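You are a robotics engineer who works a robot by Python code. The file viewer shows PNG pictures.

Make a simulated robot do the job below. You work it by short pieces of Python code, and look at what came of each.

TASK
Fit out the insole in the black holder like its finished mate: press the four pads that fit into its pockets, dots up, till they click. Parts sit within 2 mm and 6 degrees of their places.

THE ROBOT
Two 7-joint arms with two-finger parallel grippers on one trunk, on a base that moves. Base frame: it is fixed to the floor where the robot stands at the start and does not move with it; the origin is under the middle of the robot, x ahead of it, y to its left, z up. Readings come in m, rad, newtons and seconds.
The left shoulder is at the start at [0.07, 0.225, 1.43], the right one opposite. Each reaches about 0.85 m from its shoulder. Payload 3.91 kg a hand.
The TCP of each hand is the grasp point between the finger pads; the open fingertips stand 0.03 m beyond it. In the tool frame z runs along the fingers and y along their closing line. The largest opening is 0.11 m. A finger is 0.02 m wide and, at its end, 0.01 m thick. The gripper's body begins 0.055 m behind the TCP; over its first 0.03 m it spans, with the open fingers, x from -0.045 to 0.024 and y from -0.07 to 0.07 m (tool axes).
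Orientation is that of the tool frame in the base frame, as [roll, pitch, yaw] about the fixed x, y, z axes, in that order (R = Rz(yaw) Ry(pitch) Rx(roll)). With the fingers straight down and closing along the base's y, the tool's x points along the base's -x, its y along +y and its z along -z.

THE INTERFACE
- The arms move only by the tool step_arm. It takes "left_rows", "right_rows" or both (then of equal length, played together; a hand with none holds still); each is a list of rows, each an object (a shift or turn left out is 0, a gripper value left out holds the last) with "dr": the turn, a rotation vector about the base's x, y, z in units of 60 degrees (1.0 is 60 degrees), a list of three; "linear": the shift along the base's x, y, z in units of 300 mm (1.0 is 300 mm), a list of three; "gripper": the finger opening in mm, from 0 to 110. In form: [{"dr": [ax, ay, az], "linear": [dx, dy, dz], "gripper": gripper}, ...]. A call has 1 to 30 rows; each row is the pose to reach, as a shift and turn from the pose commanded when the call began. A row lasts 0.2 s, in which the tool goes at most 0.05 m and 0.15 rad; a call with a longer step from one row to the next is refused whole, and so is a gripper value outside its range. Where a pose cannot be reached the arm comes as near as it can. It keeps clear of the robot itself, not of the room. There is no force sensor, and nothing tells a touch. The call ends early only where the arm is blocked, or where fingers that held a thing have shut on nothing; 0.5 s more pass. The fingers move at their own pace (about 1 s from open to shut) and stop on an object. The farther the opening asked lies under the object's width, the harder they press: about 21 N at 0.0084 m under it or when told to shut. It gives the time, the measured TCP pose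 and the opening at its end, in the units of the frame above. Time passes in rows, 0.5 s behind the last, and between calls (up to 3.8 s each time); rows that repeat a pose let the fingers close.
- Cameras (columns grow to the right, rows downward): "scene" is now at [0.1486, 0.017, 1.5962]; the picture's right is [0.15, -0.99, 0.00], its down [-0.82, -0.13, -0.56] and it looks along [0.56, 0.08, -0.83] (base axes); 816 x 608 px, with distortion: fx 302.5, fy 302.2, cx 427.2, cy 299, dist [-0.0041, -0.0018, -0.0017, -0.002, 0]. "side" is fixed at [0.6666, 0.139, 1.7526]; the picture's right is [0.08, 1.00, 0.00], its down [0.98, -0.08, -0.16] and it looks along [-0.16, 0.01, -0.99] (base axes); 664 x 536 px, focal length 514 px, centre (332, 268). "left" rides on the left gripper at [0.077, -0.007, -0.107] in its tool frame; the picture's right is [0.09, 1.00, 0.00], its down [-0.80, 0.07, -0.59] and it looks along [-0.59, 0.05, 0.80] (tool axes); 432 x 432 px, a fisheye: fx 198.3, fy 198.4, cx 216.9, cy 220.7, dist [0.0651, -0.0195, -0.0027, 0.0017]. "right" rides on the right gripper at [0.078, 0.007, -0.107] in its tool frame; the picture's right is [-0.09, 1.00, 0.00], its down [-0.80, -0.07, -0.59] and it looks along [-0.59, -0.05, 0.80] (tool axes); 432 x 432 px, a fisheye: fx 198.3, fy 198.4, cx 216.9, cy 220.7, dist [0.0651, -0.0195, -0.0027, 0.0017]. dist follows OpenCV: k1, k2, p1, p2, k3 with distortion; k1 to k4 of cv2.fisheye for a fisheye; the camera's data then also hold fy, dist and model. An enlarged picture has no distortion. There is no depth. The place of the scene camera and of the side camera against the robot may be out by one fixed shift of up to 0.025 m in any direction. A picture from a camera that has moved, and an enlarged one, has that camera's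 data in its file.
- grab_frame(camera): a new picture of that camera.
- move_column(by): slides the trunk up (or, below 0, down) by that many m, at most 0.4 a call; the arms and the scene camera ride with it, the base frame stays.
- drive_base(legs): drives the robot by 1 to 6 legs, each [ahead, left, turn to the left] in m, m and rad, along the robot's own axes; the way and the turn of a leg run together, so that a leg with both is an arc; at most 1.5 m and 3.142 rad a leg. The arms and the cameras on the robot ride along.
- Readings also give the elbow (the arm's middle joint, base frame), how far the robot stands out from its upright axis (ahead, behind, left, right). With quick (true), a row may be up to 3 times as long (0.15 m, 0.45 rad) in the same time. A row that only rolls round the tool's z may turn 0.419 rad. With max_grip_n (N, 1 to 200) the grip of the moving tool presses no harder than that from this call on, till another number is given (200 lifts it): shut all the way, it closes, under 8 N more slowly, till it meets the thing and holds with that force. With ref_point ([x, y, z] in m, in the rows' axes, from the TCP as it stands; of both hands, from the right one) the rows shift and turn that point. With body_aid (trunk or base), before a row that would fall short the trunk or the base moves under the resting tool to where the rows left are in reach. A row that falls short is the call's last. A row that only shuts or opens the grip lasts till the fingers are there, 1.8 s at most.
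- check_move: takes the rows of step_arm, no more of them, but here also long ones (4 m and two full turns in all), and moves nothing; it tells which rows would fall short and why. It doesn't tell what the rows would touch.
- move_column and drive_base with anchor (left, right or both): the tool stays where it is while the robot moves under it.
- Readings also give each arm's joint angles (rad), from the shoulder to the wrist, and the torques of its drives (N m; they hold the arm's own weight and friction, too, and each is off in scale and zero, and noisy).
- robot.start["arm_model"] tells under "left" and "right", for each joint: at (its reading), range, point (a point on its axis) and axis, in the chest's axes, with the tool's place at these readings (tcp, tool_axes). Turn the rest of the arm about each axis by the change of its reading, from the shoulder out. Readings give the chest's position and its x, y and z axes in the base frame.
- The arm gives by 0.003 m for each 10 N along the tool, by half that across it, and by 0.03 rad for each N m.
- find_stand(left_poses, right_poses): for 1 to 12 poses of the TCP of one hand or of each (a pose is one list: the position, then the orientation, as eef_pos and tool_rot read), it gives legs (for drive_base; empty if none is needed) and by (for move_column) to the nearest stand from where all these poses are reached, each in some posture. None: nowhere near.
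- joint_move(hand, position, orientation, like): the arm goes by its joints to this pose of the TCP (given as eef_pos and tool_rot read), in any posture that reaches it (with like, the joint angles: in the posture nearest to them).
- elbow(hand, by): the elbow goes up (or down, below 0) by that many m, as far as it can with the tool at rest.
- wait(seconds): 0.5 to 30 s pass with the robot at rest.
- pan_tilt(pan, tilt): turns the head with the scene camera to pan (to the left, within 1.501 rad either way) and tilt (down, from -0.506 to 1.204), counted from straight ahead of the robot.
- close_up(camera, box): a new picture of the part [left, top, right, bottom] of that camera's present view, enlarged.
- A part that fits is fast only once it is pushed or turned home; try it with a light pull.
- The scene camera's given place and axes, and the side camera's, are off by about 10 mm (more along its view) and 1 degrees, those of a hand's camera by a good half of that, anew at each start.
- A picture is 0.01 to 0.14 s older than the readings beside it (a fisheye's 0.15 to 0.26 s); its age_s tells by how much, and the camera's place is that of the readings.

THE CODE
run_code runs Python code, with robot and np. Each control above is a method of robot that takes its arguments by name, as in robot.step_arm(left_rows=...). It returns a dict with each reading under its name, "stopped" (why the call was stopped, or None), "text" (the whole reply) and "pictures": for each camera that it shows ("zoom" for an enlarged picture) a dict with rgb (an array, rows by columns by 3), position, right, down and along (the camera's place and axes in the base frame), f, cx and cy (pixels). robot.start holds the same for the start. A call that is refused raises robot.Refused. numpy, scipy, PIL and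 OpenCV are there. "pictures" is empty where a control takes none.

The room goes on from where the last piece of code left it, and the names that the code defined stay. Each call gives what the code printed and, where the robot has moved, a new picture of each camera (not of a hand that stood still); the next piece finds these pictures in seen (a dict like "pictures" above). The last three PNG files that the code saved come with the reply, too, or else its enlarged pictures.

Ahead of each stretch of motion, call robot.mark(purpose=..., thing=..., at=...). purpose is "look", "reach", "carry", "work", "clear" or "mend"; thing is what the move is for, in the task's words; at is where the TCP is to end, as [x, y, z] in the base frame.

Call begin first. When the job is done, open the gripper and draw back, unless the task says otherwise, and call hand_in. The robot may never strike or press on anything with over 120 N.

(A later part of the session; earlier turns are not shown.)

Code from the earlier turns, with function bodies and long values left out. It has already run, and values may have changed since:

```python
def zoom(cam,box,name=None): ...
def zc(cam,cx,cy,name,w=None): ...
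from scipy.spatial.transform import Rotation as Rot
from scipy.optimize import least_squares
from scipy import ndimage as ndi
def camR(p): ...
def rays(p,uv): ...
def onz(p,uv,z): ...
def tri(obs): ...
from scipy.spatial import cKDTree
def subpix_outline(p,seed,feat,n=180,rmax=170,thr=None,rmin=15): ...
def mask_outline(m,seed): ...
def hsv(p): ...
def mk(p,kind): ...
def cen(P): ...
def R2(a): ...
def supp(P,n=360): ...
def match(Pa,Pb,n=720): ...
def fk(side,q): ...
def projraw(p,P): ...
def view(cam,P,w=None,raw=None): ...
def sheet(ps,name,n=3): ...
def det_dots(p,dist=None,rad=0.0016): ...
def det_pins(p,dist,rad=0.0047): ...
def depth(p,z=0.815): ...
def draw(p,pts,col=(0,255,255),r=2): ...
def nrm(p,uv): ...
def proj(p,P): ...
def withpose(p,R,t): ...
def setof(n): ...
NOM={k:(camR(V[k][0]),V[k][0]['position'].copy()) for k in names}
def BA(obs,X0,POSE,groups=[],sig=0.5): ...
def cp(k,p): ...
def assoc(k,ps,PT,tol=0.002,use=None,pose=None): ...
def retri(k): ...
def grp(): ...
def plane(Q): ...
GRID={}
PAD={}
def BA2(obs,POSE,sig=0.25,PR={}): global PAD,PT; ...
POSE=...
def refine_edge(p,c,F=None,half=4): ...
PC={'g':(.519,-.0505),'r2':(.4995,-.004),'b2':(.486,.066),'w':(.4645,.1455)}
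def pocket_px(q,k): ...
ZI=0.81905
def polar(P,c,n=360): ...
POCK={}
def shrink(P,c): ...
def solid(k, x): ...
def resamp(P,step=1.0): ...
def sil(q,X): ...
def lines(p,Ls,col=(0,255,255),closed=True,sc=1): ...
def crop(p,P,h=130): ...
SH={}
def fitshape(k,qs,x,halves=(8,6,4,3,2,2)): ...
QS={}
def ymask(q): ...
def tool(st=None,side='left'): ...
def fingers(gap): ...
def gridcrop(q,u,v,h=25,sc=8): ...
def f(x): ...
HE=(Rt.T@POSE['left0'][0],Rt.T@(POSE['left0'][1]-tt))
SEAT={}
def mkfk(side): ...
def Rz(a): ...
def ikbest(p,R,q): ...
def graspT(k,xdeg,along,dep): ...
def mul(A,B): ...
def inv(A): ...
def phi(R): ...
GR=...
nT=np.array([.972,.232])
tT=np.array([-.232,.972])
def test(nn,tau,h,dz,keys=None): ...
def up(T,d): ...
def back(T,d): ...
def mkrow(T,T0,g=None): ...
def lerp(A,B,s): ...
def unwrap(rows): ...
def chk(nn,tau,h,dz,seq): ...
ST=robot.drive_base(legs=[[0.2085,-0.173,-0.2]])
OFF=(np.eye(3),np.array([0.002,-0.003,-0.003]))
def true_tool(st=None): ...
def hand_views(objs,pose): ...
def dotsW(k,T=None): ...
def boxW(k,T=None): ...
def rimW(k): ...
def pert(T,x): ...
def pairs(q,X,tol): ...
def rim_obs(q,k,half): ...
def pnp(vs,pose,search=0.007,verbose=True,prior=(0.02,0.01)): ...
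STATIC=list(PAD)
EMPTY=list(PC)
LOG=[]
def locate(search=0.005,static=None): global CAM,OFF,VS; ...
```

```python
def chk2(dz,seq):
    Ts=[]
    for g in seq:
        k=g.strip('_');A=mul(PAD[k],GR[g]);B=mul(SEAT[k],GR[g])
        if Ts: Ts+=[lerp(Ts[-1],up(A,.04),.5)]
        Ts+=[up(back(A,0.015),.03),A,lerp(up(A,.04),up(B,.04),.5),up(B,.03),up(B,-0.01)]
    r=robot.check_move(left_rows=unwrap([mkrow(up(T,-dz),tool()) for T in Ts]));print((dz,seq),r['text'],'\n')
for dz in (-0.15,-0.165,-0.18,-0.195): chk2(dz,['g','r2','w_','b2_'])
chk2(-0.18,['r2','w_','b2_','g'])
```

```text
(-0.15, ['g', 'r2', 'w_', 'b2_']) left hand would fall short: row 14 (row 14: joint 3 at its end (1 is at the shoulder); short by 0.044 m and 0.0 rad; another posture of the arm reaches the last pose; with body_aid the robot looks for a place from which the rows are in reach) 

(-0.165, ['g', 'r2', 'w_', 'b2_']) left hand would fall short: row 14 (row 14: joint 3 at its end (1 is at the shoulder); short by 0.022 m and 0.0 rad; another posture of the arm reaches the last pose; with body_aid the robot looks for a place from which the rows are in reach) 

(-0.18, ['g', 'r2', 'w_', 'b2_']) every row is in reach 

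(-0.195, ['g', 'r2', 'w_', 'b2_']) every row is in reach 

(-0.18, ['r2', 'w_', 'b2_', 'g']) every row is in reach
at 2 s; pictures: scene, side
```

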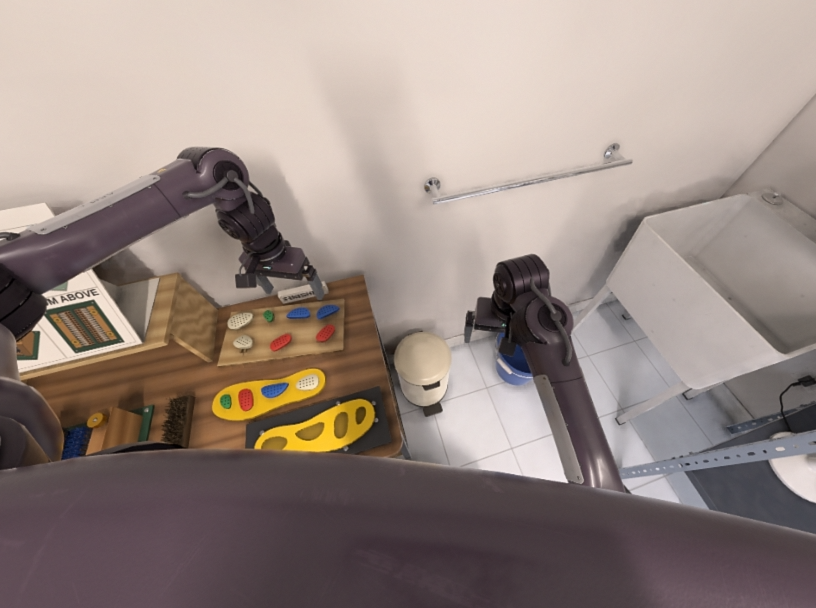

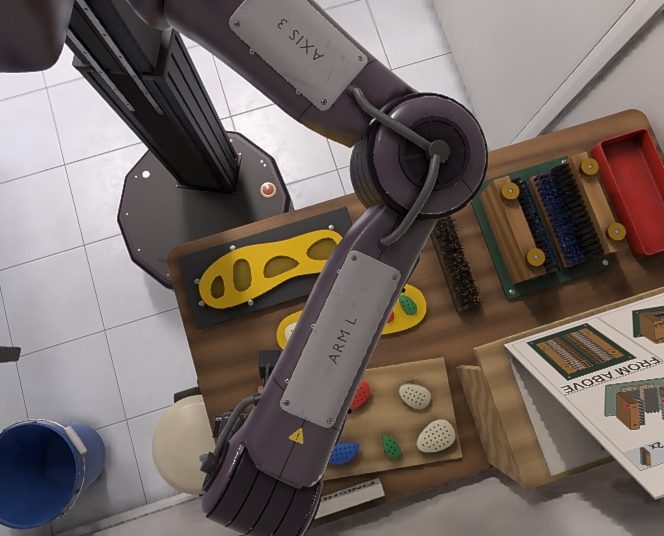

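```python
from scipy.interpolate import PchipInterpolator
def path(T0,Ts,vl=0.04,va=0.135,nmin=2):
    W=[T0]+list(Ts);rv=np.array([r['dr'] for r in unwrap([mkrow(T,T0) for T in W])])*np.radians(60);Y=np.c_[[T[1] for T in W],rv]
    d=np.maximum(np.linalg.norm(np.diff(Y[:,:3],axis=0),axis=1)/vl,np.linalg.norm(np.diff(Y[:,3:],axis=0),axis=1)/va)+1e-6
    s=np.r_[0,np.cumsum(d**0.75)];F=PchipInterpolator(s,Y);u=np.linspace(0,s[-1],600);y=F(u);Rs=Rot.from_rotvec(y[:,3:])
    c=np.r_[0,np.cumsum(np.maximum(np.linalg.norm(np.diff(y[:,:3],axis=0),axis=1)/vl,(Rs[1:]*Rs[:-1].inv()).magnitude()/va)+1e-9)]
    n=nmin
    while True:
        v=np.minimum(1,np.minimum(np.arange(n)+0.7,np.arange(n)[::-1]+0.6)/2.2)
        if v.sum()>=c[-1]: break
        n+=1
    y=F(np.interp(np.cumsum(v)/v.sum()*c[-1],c,u));return [(Rot.from_rotvec(a[3:]).as_matrix()@T0[0],a[:3]) for a in y]
def brief():
    print(' t',ST['time'],'stopped',ST['stopped'],'pos',ST['left_eef_pos'],'gap',ST['left_finger_gap'],'q',ST['left_joint angles'],'tq',ST['left_joint torques'],'trunk',ST['trunk travel left (down, up)'])
def play(Ps,g=None,**kw):
    global ST,CMD
    gs=g if isinstance(g,(list,tuple,np.ndarray)) else [g]*len(Ps)
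    rows=unwrap([mkrow(T,CMD,a) for T,a in zip(Ps,gs)])
    if np.linalg.norm(Ps[-1][1]-CMD[1])>0.03:
        t=robot.check_move(left_rows=rows)['text']
        if 'every row' not in t: raise RuntimeError(t)
    ST=robot.step_arm(left_rows=rows,**kw);CMD=Ps[-1];brief()
    if ST['stopped']: print(ST['text']);raise RuntimeError('stopped')
def mark(p,th,T): robot.mark(purpose=p,thing=th,at=[float(v) for v in T[1]-OFF[1]])
def diff(A,B): return np.round((A[1]-B[1])*1000,2),np.round(np.degrees(Rot.from_matrix(A[0]@B[0].T).as_rotvec()),2)
G=mul(PAD['r2'],GR['r2'])
mark('reach','red pad',G)
ST=robot.move_column(by=-0.18);brief()
CMD=locate()
play(path(CMD,[back(G,0.016)]),47)
T=locate();print(diff(T,CMD));CMD=T
```

```text
t 5.3 stopped None pos [0.7384, 0.0765, 0.8795] gap 0.1098 q [1.07, 1.072, -1.21, 1.485, -1.463, -0.223, 1.929] tq [12.84, 5.09, 6.72, 0.59, 0.11, -0.07, -0.12] trunk [-0.745, 0.195]
 pnp [('w', 15, 0.07), ('g', 7, 0.06), ('r1', 15, 0.11), ('r2', 15, 0.16), ('b2', 9, 0.15), ('b1', 9, 0.42), ('W', 27, 0.06), ('mw', 14, 0.08)] []
 true-reading: mm [ 3.79 -1.61 -0.63] mrad [-3.3 -1.3  4.4]
 t 7.4 stopped None pos [0.7443, 0.0606, 0.8595] gap 0.0464 q [1.349, 0.881, -1.663, 1.401, -1.459, -0.253, 1.751] tq [14.83, 3.34, 6.58, -0.31, -0.41, -0.24, -0.06] trunk [-0.745, 0.195]
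 pnp [('g', 7, 0.04), ('r1', 15, 0.04), ('r2', 15, 0.13), ('b2', 1, 0.22), ('b1', 17, 0.05)] []
 true-reading: mm [ 5.16 -0.82 -0.47] mrad [-3.1  0.3  2.7]
(array([-0.84,  0.93, -1.48]), array([-0.1 ,  0.19, -0.18]))
at 7 s; pictures: scene, right, left, side, 117_zoom.png, 118_zoom.png, 119_zoom.png
```

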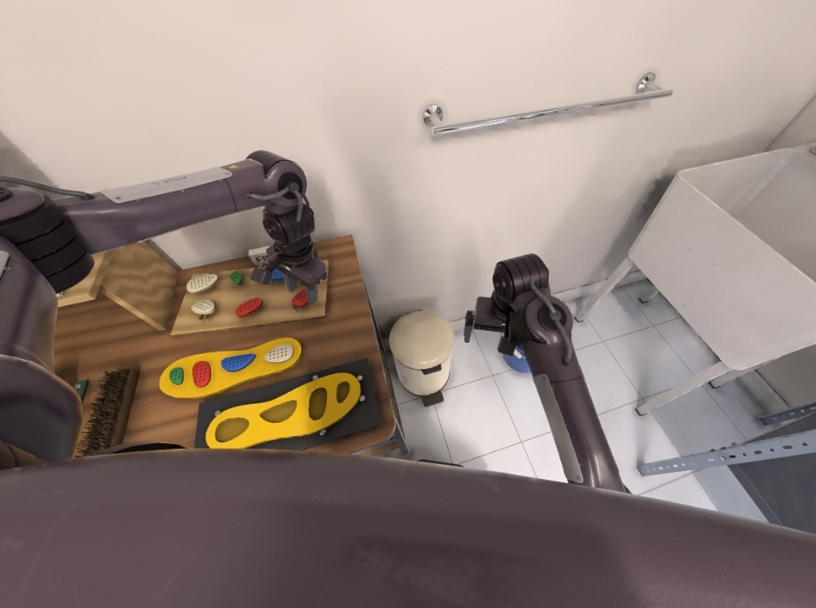

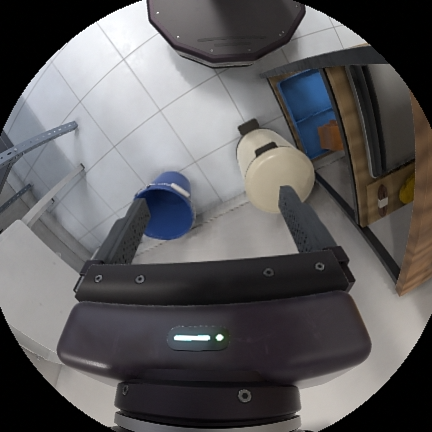

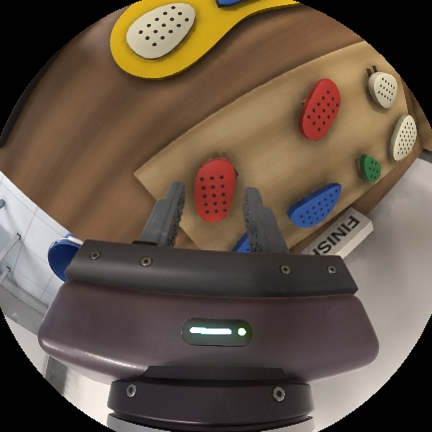

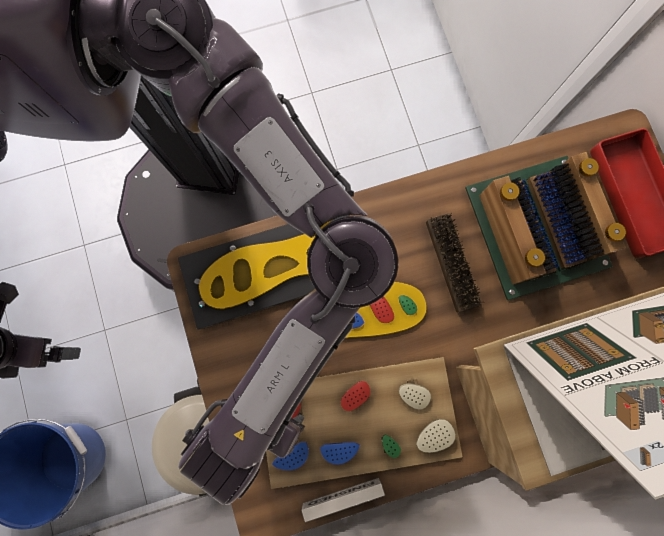

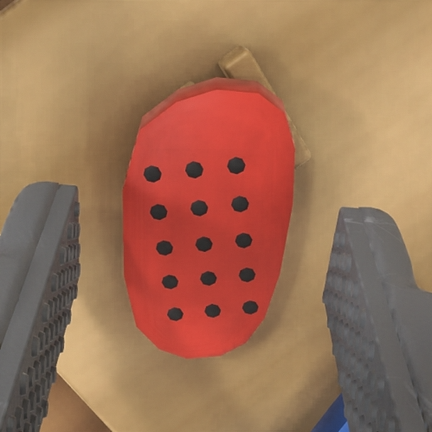

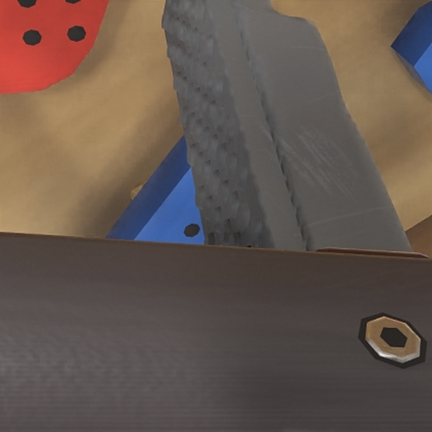

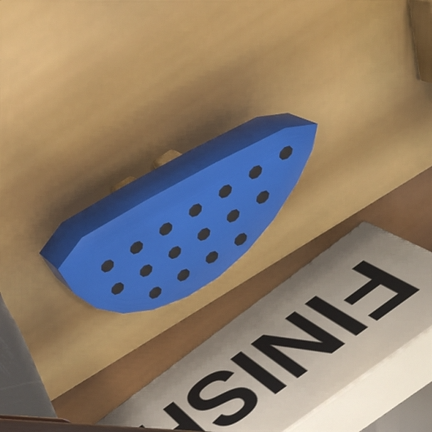

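```python
def fingers(gap):
    L=[]
    for s in (1,-1):
        y=s*(gap/2+0.00075);y2=s*(gap/2+0.01);w=0.0097
        L.append(np.array([[-w,y,0.01],[-w,y,.03],[w,y,.03],[w,y,0.01]]))
    return L
SCE=mul(inv(NOM['scene0']),POSE['scene0'])
def locate_scene(static=None):
    global SC,SRAW,SV
    raw=robot.grab_frame(camera='scene')['pictures']['scene'];pose=mul((camR(raw),raw['position']),SCE);raw=withpose(raw,*pose);SV={}
    tg={k:PAD[k][1] for k in (static or STATIC)};tg.update({'P_'+k:np.r_[PC[k],ZI] for k in EMPTY})
    for k,P in tg.items():
        p=view('scene',P,w=90,raw=raw);p=crop(withpose(p,*pose),P,290);p['dots']=det_dots(p,(P-pose[1])@pose[0][:,2]);SV[k]=p
    SC=pnp(SV,pose,0.007);SRAW=withpose(raw,*SC)
def sview(P,w=50): return withpose(view('scene',P,w=w,raw=SRAW),*SC)
def overlay(q,T,k=None,Tp=None,extra=[],sc=1):
    L=[proj(q,l@T[0].T+T[1]) for l in fingers(ST['left_finger_gap'])]+[proj(q,e) for e in extra]
    if k:
        R,t=Tp or PAD[k];X=solid(k,SH[k])@R.T+t;L+=[proj(q,X[:360]),proj(q,X[360:])]
    return lines(q,L,sc=sc)
locate_scene()
q=sview(PAD['r2'][1]+[0,0,0.01]);h=withpose(VS['r2'],*CAM);QS['r2'].append(h)
sheet([overlay(q,CMD,'r2'),overlay(h,CMD,'r2',sc=2)],'a.png')
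```

```text
pnp [('w', 15, 0.51), ('g', 7, 0.21), ('r1', 15, 0.21), ('r2', 11, 0.67), ('b1', 6, 0.16), ('W', 27, 0.18), ('mg', 7, 0.56), ('mr', 15, 0.45), ('mb', 17, 0.25), ('mw', 15, 0.42)] [('P_g', 120, 0.25), ('P_r2', 120, 0.4), ('P_b2', 44, 0.44), ('P_w', 42, 0.26)]
at 7 s; pictures: a.png
```

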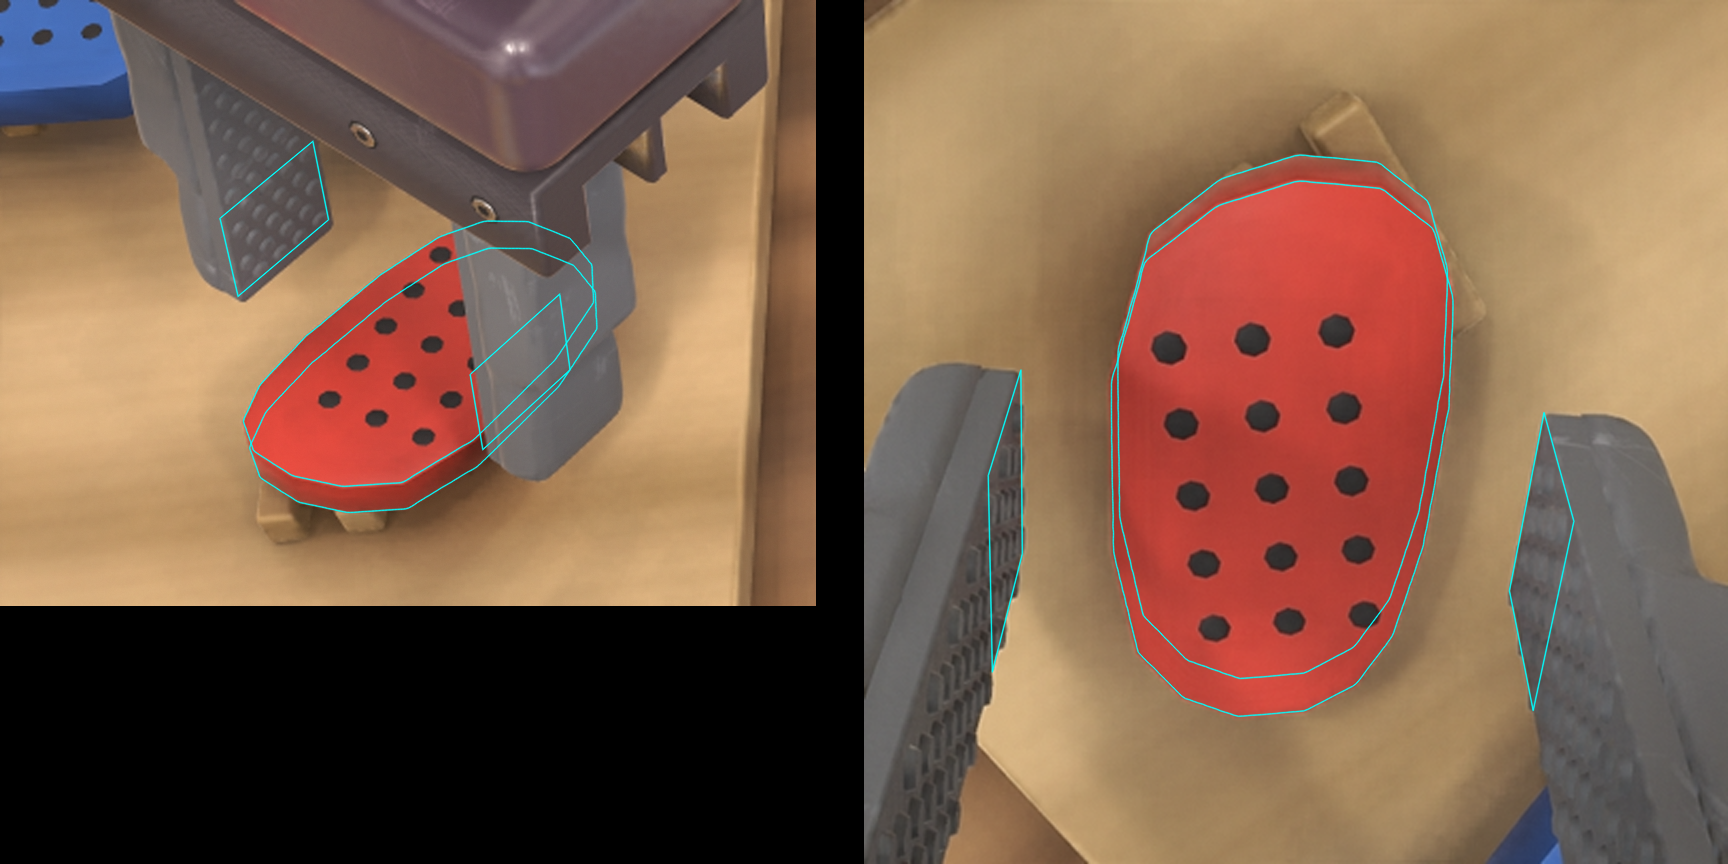

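```python
r=robot.grab_frame(camera='left');print(r.keys(),r['text'])
T=locate();print(diff(T,CMD))
q=sview(PAD['r2'][1]+[0,0,0.01]);h=withpose(VS['r2'],*CAM)
sheet([overlay(q,T,'r2'),overlay(h,T,'r2',sc=2)],'a.png')
```

```text
dict_keys(['stopped', 'text', 'taken', 'pictures']) taken
 pnp [('g', 7, 0.06), ('r1', 15, 0.05), ('r2', 15, 0.07), ('b2', 1, 0.17), ('b1', 17, 0.04)] []
 true-reading: mm [ 5.24 -0.82 -0.43] mrad [-3.5  0.5  3.1]
(array([ 0.07, -0.  ,  0.04]), array([-0.02,  0.01,  0.02]))
at 7 s; pictures: a.png
```

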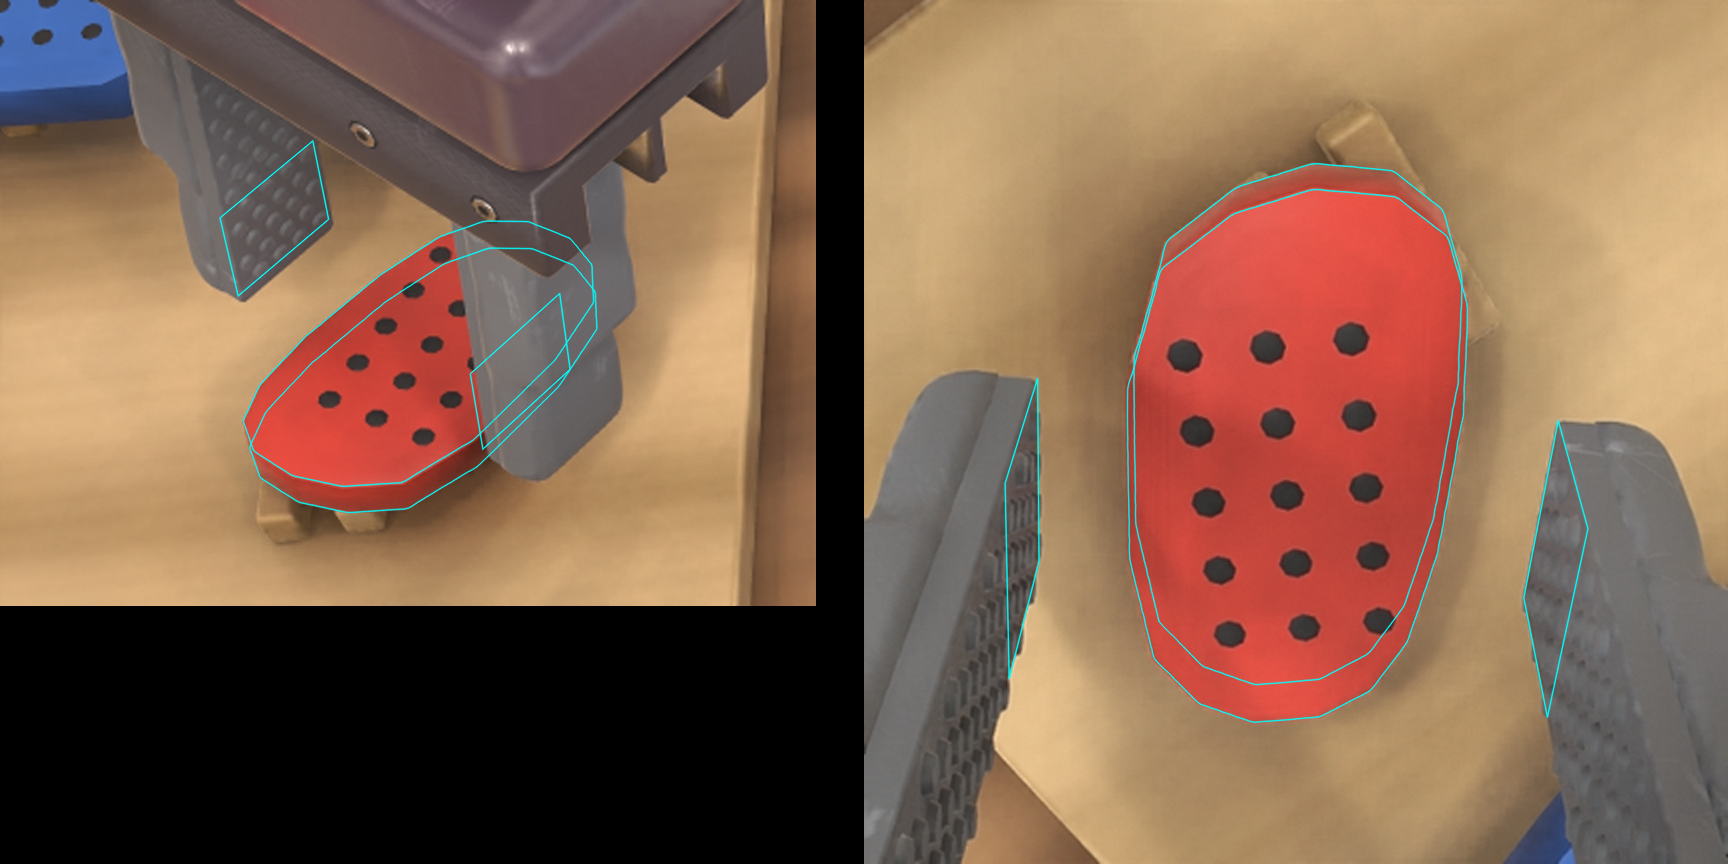

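```python
CMD=T
u=proj(h,np.array([[.0097,.02395,.03],[-.0097,.02395,.03],[.0097,-.02395,.03]])@T[0].T+T[1]);print(u)
for uh,us in zip(u,[(242,302),(333,225),(487,455)]):
    X,e=tri([(h,uh),(q,us)]);print(T[0].T@(X-T[1])*1000,np.array(e)*1000)
sheet([gridcrop(q,242,302),gridcrop(q,333,225),gridcrop(q,487,455)]+[gridcrop(h,int(round(a)),int(round(b))) for a,b in u],'a.png',3)
for k in SV:
    if k in PAD:
        qq=withpose(SV[k],*SC);i,j,e=pairs(qq,dotsW(k),0.001)
        if len(i): print(k,(proj(qq,dotsW(k)[i])-qq['dots'][j]).mean(0),qq['f'],qq['rgb'].shape)
```

```text
[[346.6343 209.7835]
 [329.4105 298.453 ]
 [ 86.3076 188.6113]]
[ 8.482  24.5848 33.1767] [0.26 0.26]
[-10.9653  24.396   32.7069] [0.3454 0.3454]
[  9.0394 -24.1993  31.9335] [0.2312 0.2312]
w [-0.5872  0.406 ] 2714.0 (580, 580, 3)
g [ 0.1517 -0.2468] 2720.9 (580, 580, 3)
r1 [ 0.2638 -0.1274] 2720.9 (580, 580, 3)
r2 [0.8152 0.2184] 2724.4 (580, 580, 3)
b1 [ 0.1981 -0.1086] 2724.4 (580, 580, 3)
W [-0.096  -0.2218] 2720.9 (580, 580, 3)
mg [-0.0838  0.7936] 2696.7 (580, 580, 3)
mr [0.0937 0.6231] 2707.1 (580, 580, 3)
mb [0.2386 0.2606] 2710.5 (580, 580, 3)
mw [ 0.5831 -0.1011] 2720.9 (580, 580, 3)
at 7 s; pictures: a.png
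```

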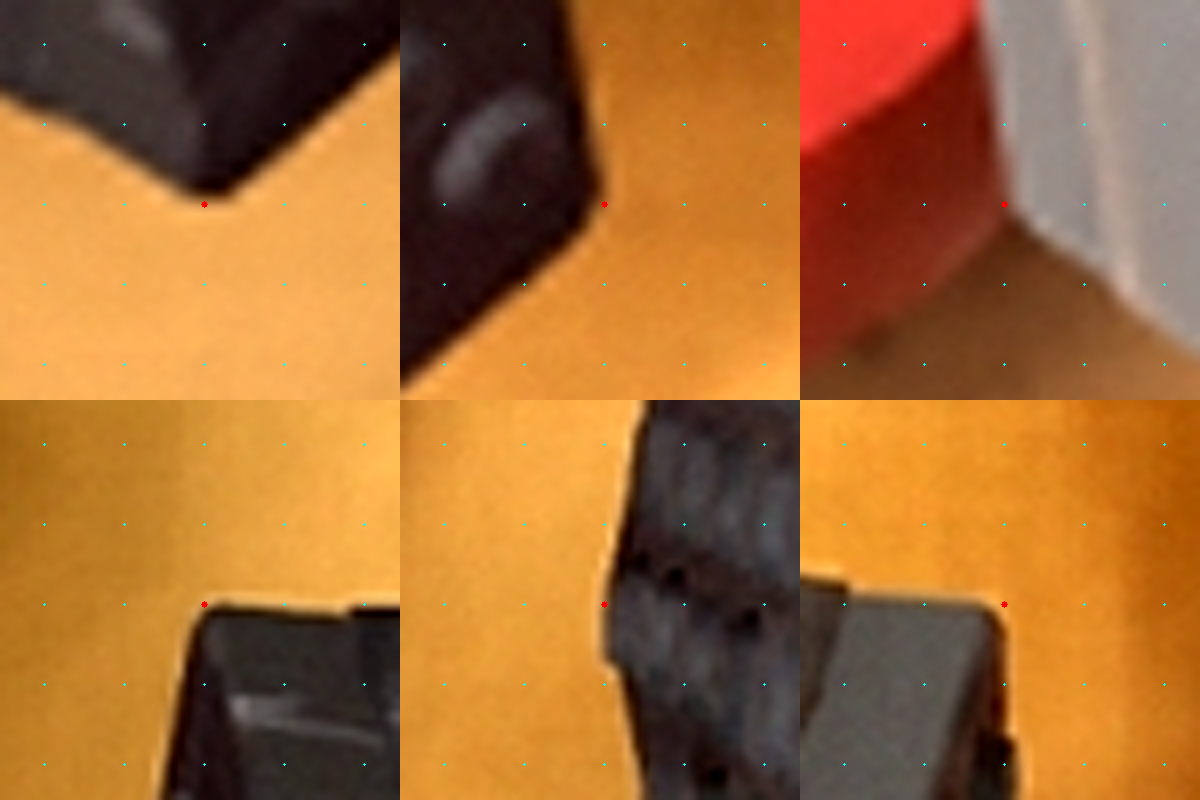

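```python
SC0=SC
ST=robot.wait(seconds=0.5);brief()
T=locate();print(diff(T,CMD));locate_scene();print(diff(SC,SC0))
q=sview(PAD['r2'][1]+[0,0,0.01]);h=withpose(VS['r2'],*CAM)
sheet([overlay(q,T,'r2'),overlay(h,T,'r2',sc=2)],'a.png')
```

```text
t 7.9 stopped None pos [0.7444, 0.0609, 0.8594] gap 0.0464 q [1.349, 0.881, -1.663, 1.401, -1.459, -0.253, 1.751] tq [15.04, 2.76, 6.37, -0.08, -0.35, -0.17, -0.1] trunk [-0.745, 0.195]
 pnp [('g', 7, 0.09), ('r1', 15, 0.05), ('r2', 15, 0.05), ('b2', 1, 0.71), ('b1', 17, 0.03)] []
 true-reading: mm [ 3.8  -1.96 -0.44] mrad [-3.2  1.   3.7]
(array([-1.34, -0.84, -0.11]), array([0.01, 0.03, 0.03]))
 pnp [('w', 15, 0.11), ('g', 7, 0.11), ('r1', 15, 0.13), ('r2', 11, 0.62), ('b1', 6, 0.24), ('W', 27, 0.14), ('mg', 7, 0.6), ('mr', 15, 0.29), ('mb', 17, 0.24), ('mw', 15, 0.39)] [('P_g', 120, 0.41), ('P_r2', 120, 0.53), ('P_b2', 43, 0.2), ('P_w', 49, 0.43)]
(array([ 0.04, -0.11,  0.01]), array([ 0.01,  0.  , -0.  ]))
at 8 s; pictures: scene, side, a.png
```

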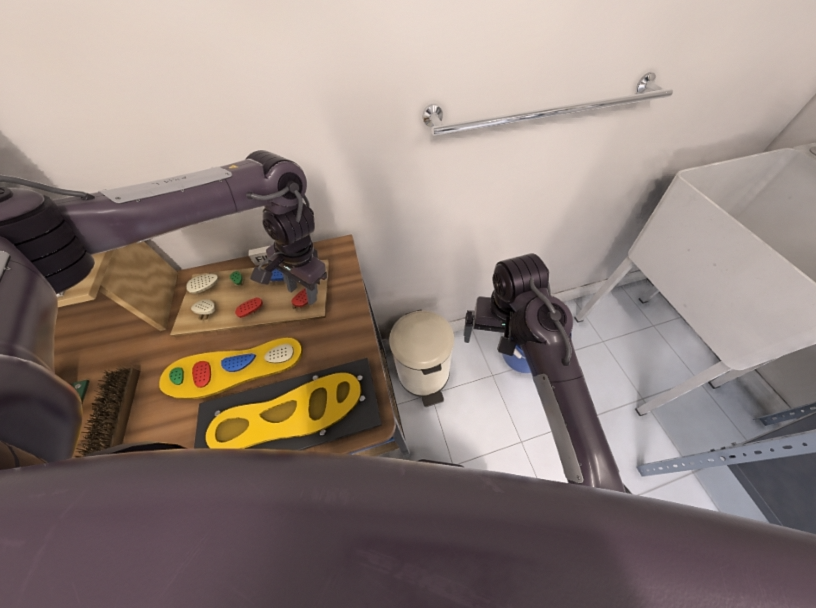

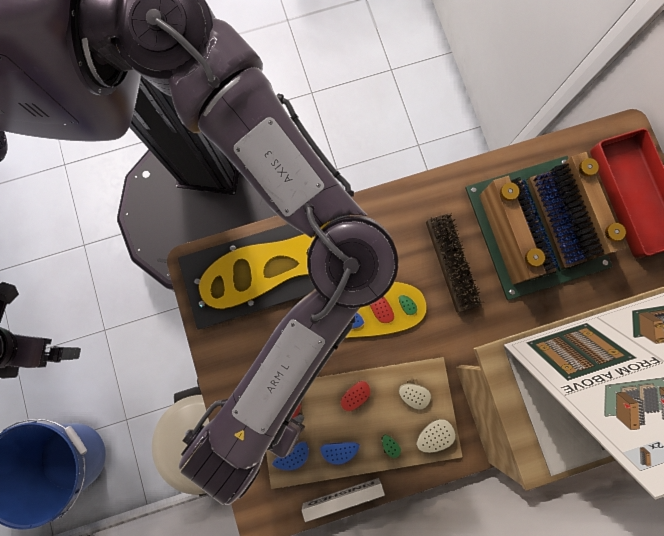

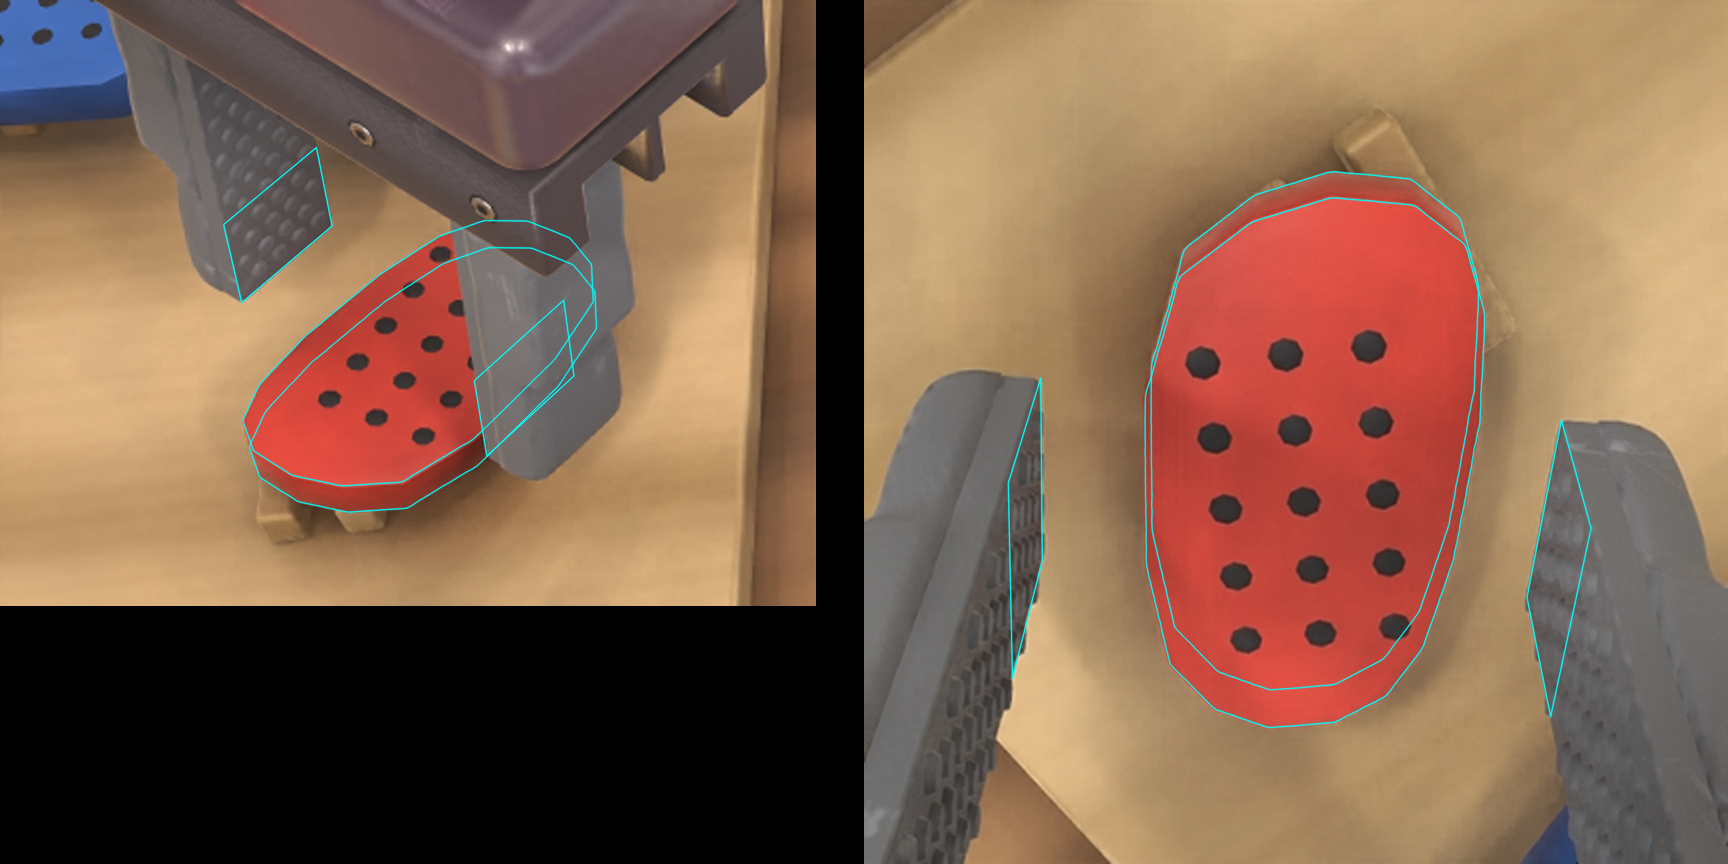

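```python
CMD=T;QS['r2'][-1]=h
def settle(**kw):
    global ST
    ST=robot.wait(seconds=0.5);return locate(**kw)
def hview(P,w=100):
    raw=withpose(robot.grab_frame(camera='left')['pictures']['left'],*CAM);return withpose(view('left',P,w=w,raw=raw),*CAM)
play(path(CMD,[G],vl=0.012),43)
T=settle();print(diff(T,G),G[0].T@(T[1]-G[1])*1000)
h=withpose(VS['r2'],*CAM);sheet([overlay(sview(PAD['r2'][1]),T,'r2'),overlay(h,T,'r2',sc=1.4)],'a.png')
```

```text
t 8.8 stopped None pos [0.7457, 0.0629, 0.8473] gap 0.0434 q [1.396, 0.864, -1.778, 1.388, -1.389, -0.218, 1.759] tq [15.02, 2.4, 6.44, -0.61, -0.27, -0.23, -0.13] trunk [-0.745, 0.195]
 pnp [('g', 7, 0.06), ('r1', 15, 0.04), ('r2', 15, 0.09), ('b1', 17, 0.06)] []
 true-reading: mm [ 4.32 -1.43 -0.83] mrad [-3.1 -0.6  4.5]
(array([-0.02, -1.03,  1.53]), array([ 0.31, -0.17, -0.15])) [-0.2974 -0.5842 -1.727 ]
at 9 s; pictures: scene, left, side, a.png
```

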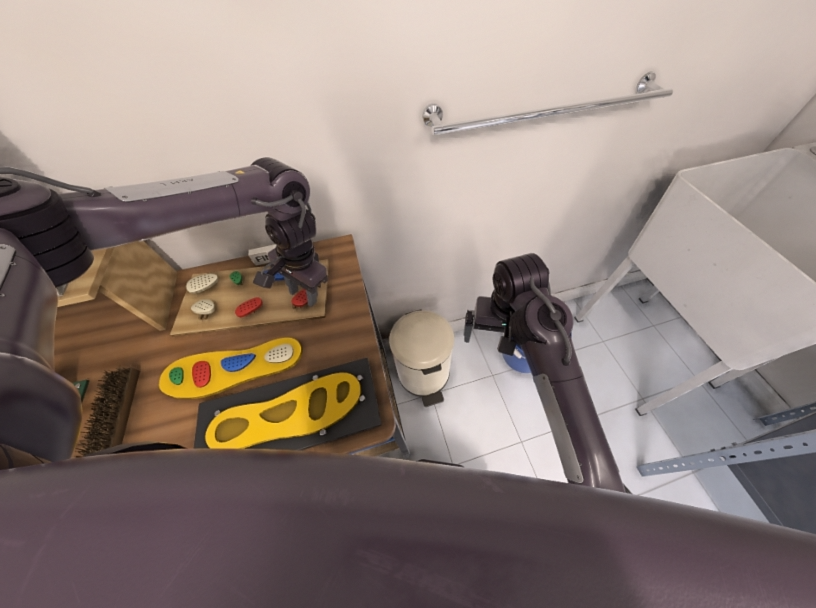

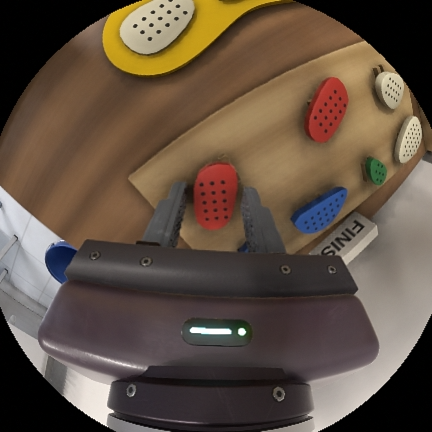

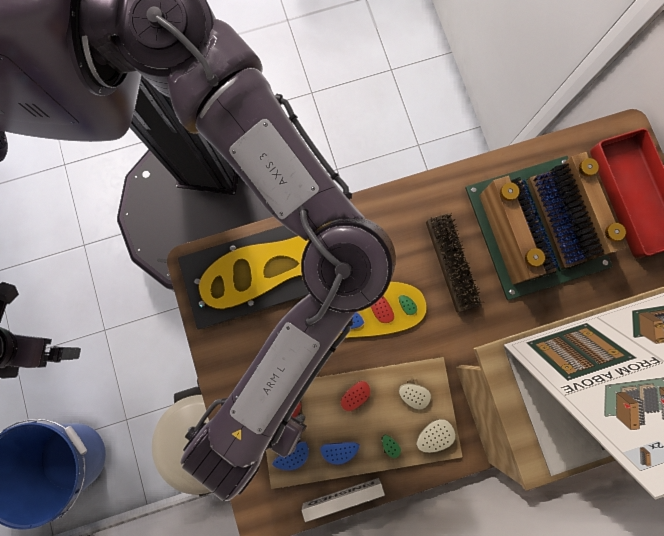

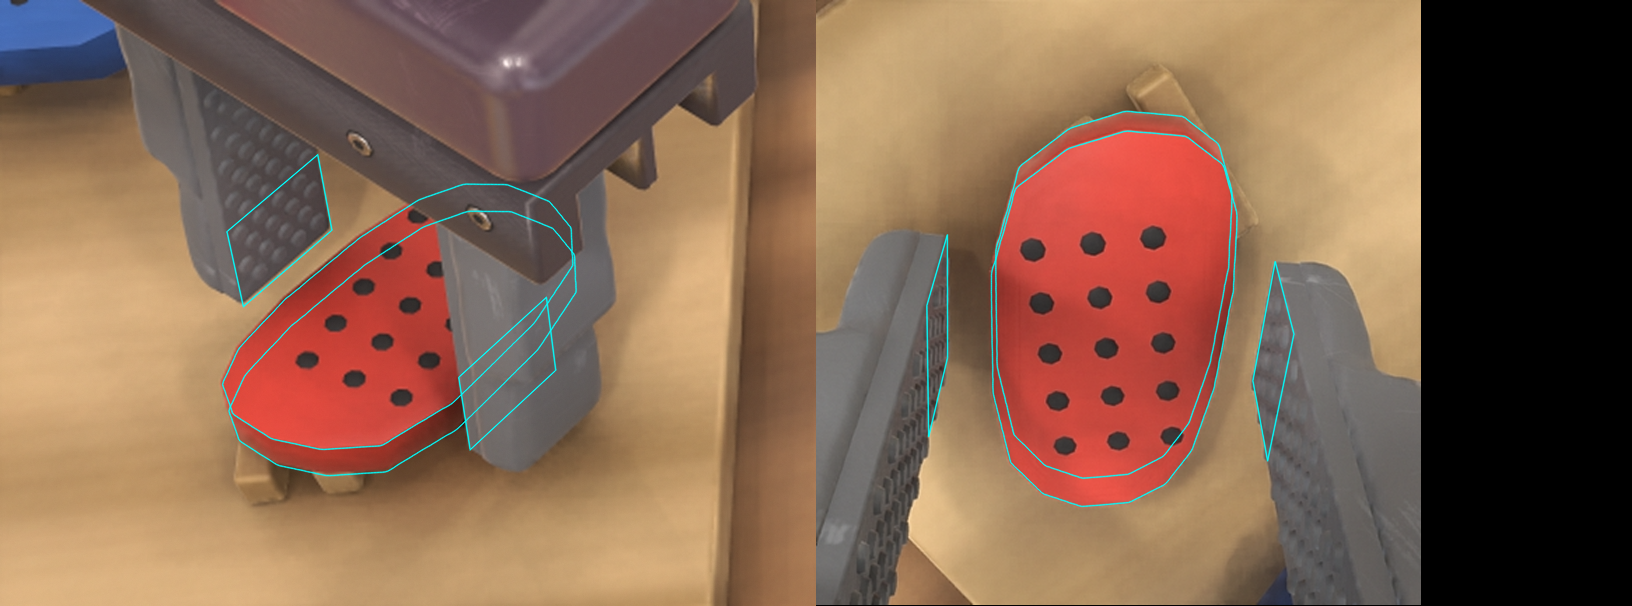

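```python
CMD=T
def padpose(k,guess,cam,search=0.004,pic=None):
    """pose of pad k from its dots in the hand camera, camera at pose cam"""
    p=pic or hand_views({k:boxW(k,guess)},cam)[k];q=withpose(p,*cam);best=None;g=np.arange(-search,search+1e-6,0.001)
    tr=cKDTree(rays(q,q['dots']))
    for a in np.radians(np.arange(-12,12.1,3)):
        R=guess[0]@Rz(a);X0=GRID[k]@R.T+guess[1]-cam[1]
        for dx in g:
            for dy in g:
                d=guess[0]@[dx,dy,0];w=X0+d;L=np.linalg.norm(w,axis=1);s=np.minimum(tr.query(w/L[:,None])[0]*L,0.003).sum()
                if best is None or s<best[0]: best=(s,(R,guess[1]+d))
    T0=T=best[1]
    for tol in (0.0025,0.001,0.0004):
        i,j,e=pairs(q,dotsW(k,T),tol)
        s=least_squares(lambda x:np.r_[(proj(q,dotsW(k,pert(T0,x))[i])-q['dots'][j]).ravel()/0.15,x[:3]/0.1,x[3:]/0.005],np.zeros(6),x_scale=[0.03]*3+[0.001]*3,loss='soft_l1');T=pert(T0,s.x)
    print(' pad',k,len(i),'of',len(GRID[k]),'rms',round(float(s.fun[:-6].std()*0.15),3));return T,q
def inhand(k,guess):
    Tp,q=padpose(k,guess,HE);print(' in hand vs guess',diff(Tp,guess));return Tp,q
play([G,G],[None,0],max_grip_n=14)
IH,q=inhand('r2',inv(GR['r2']))
sheet([overlay(q,(np.eye(3),np.zeros(3)),'r2',IH,sc=1.6)],'a.png')
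```

```text
t 10.6 stopped None pos [0.7482, 0.0652, 0.8459] gap 0.0322 q [1.424, 0.859, -1.833, 1.382, -1.358, -0.178, 1.765] tq [14.9, 1.95, 6.31, -1.04, -0.39, -0.11, -0.13] trunk [-0.745, 0.195]
 pad r2 15 of 15 rms 0.048
 in hand vs guess (array([ 0.56,  0.04, -1.07]), array([ 0.31, -0.05,  0.06]))
at 11 s; pictures: scene, left, side, a.png
```

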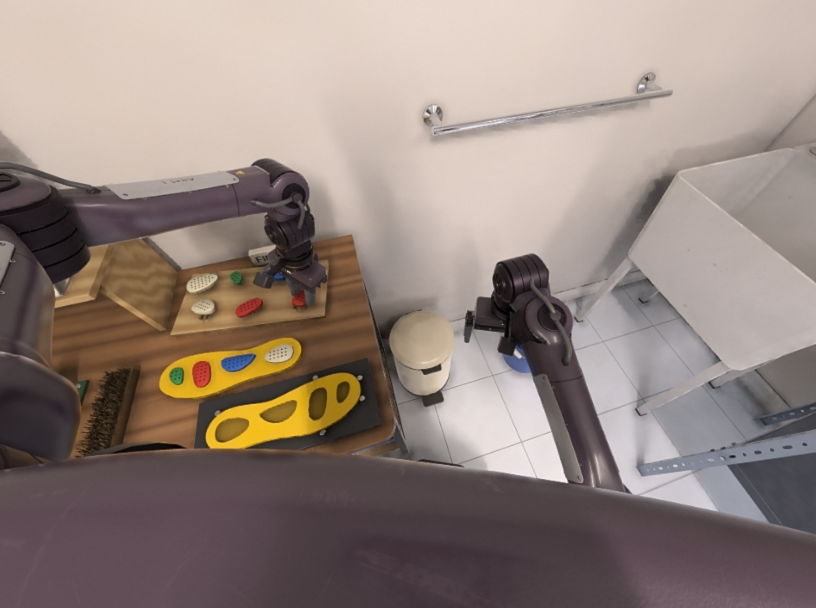

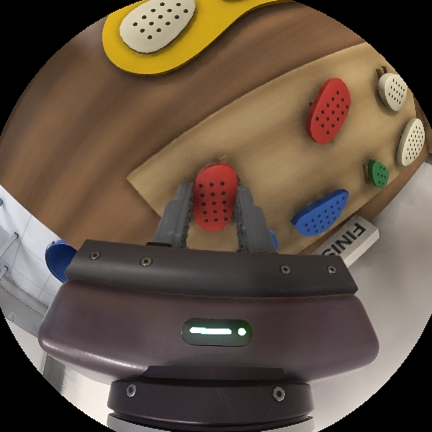

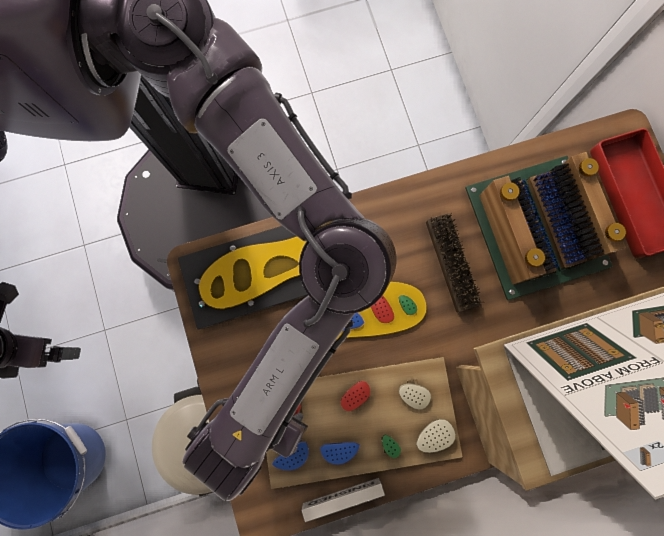

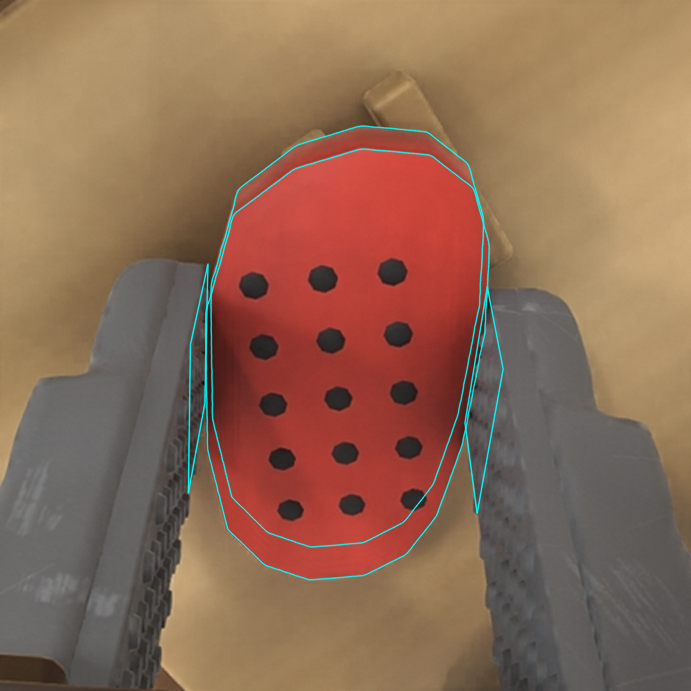

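```python
STATIC.remove('r2');K='r2'
B=mul(SEAT[K],inv(IH));mark('carry','red pad',B)
A1=up(CMD,0.028);B1=up(B,0.032)
play(path(CMD,[A1,up(lerp(A1,B1,.5),0.015),B1,up(B,0.012)]))
def report():
    global IH,CMD,B,TP
    T=settle(search=0.006);IH,q=inhand(K,IH);TP=mul(T,IH);B=mul(SEAT[K],inv(IH));print(' tool vs cmd',diff(T,CMD),'\n pad vs seat',diff(TP,SEAT[K]))
    h=withpose(VS['P_'+K],*CAM);sheet([overlay(sview(SEAT[K][1]),T,K,TP),overlay(h,T,K,TP,extra=[rimW(K)],sc=1.4)],'a.png');return T
T=report()
```

```text
t 15.6 stopped None pos [0.4982, 0.0031, 0.8612] gap 0.0322 q [1.557, 1.276, -2.15, 2.381, -1.136, -0.421, -0.309] tq [7.54, 0.86, 4.49, 2.18, -0.03, 0.01, -0.02] trunk [-0.745, 0.195]
 pnp [] [('P_g', 120, 0.34), ('P_r2', 20, 0.2), ('P_b2', 112, 0.15), ('P_w', 111, 0.15)]
 true-reading: mm [ 3.74 -4.7  -1.23] mrad [ 4.  -2.   1.2]
 pad r2 15 of 15 rms 0.031
 in hand vs guess (array([-0.05, -0.  ,  0.1 ]), array([ 0.  , -0.06,  0.01]))
 tool vs cmd (array([-0.21, -0.41,  0.59]), array([0.26, 0.05, 0.28])) 
 pad vs seat (array([-0.28, -0.32, 12.5 ]), array([0.26, 0.11, 0.27]))
at 16 s; pictures: scene, left, side, a.png
```

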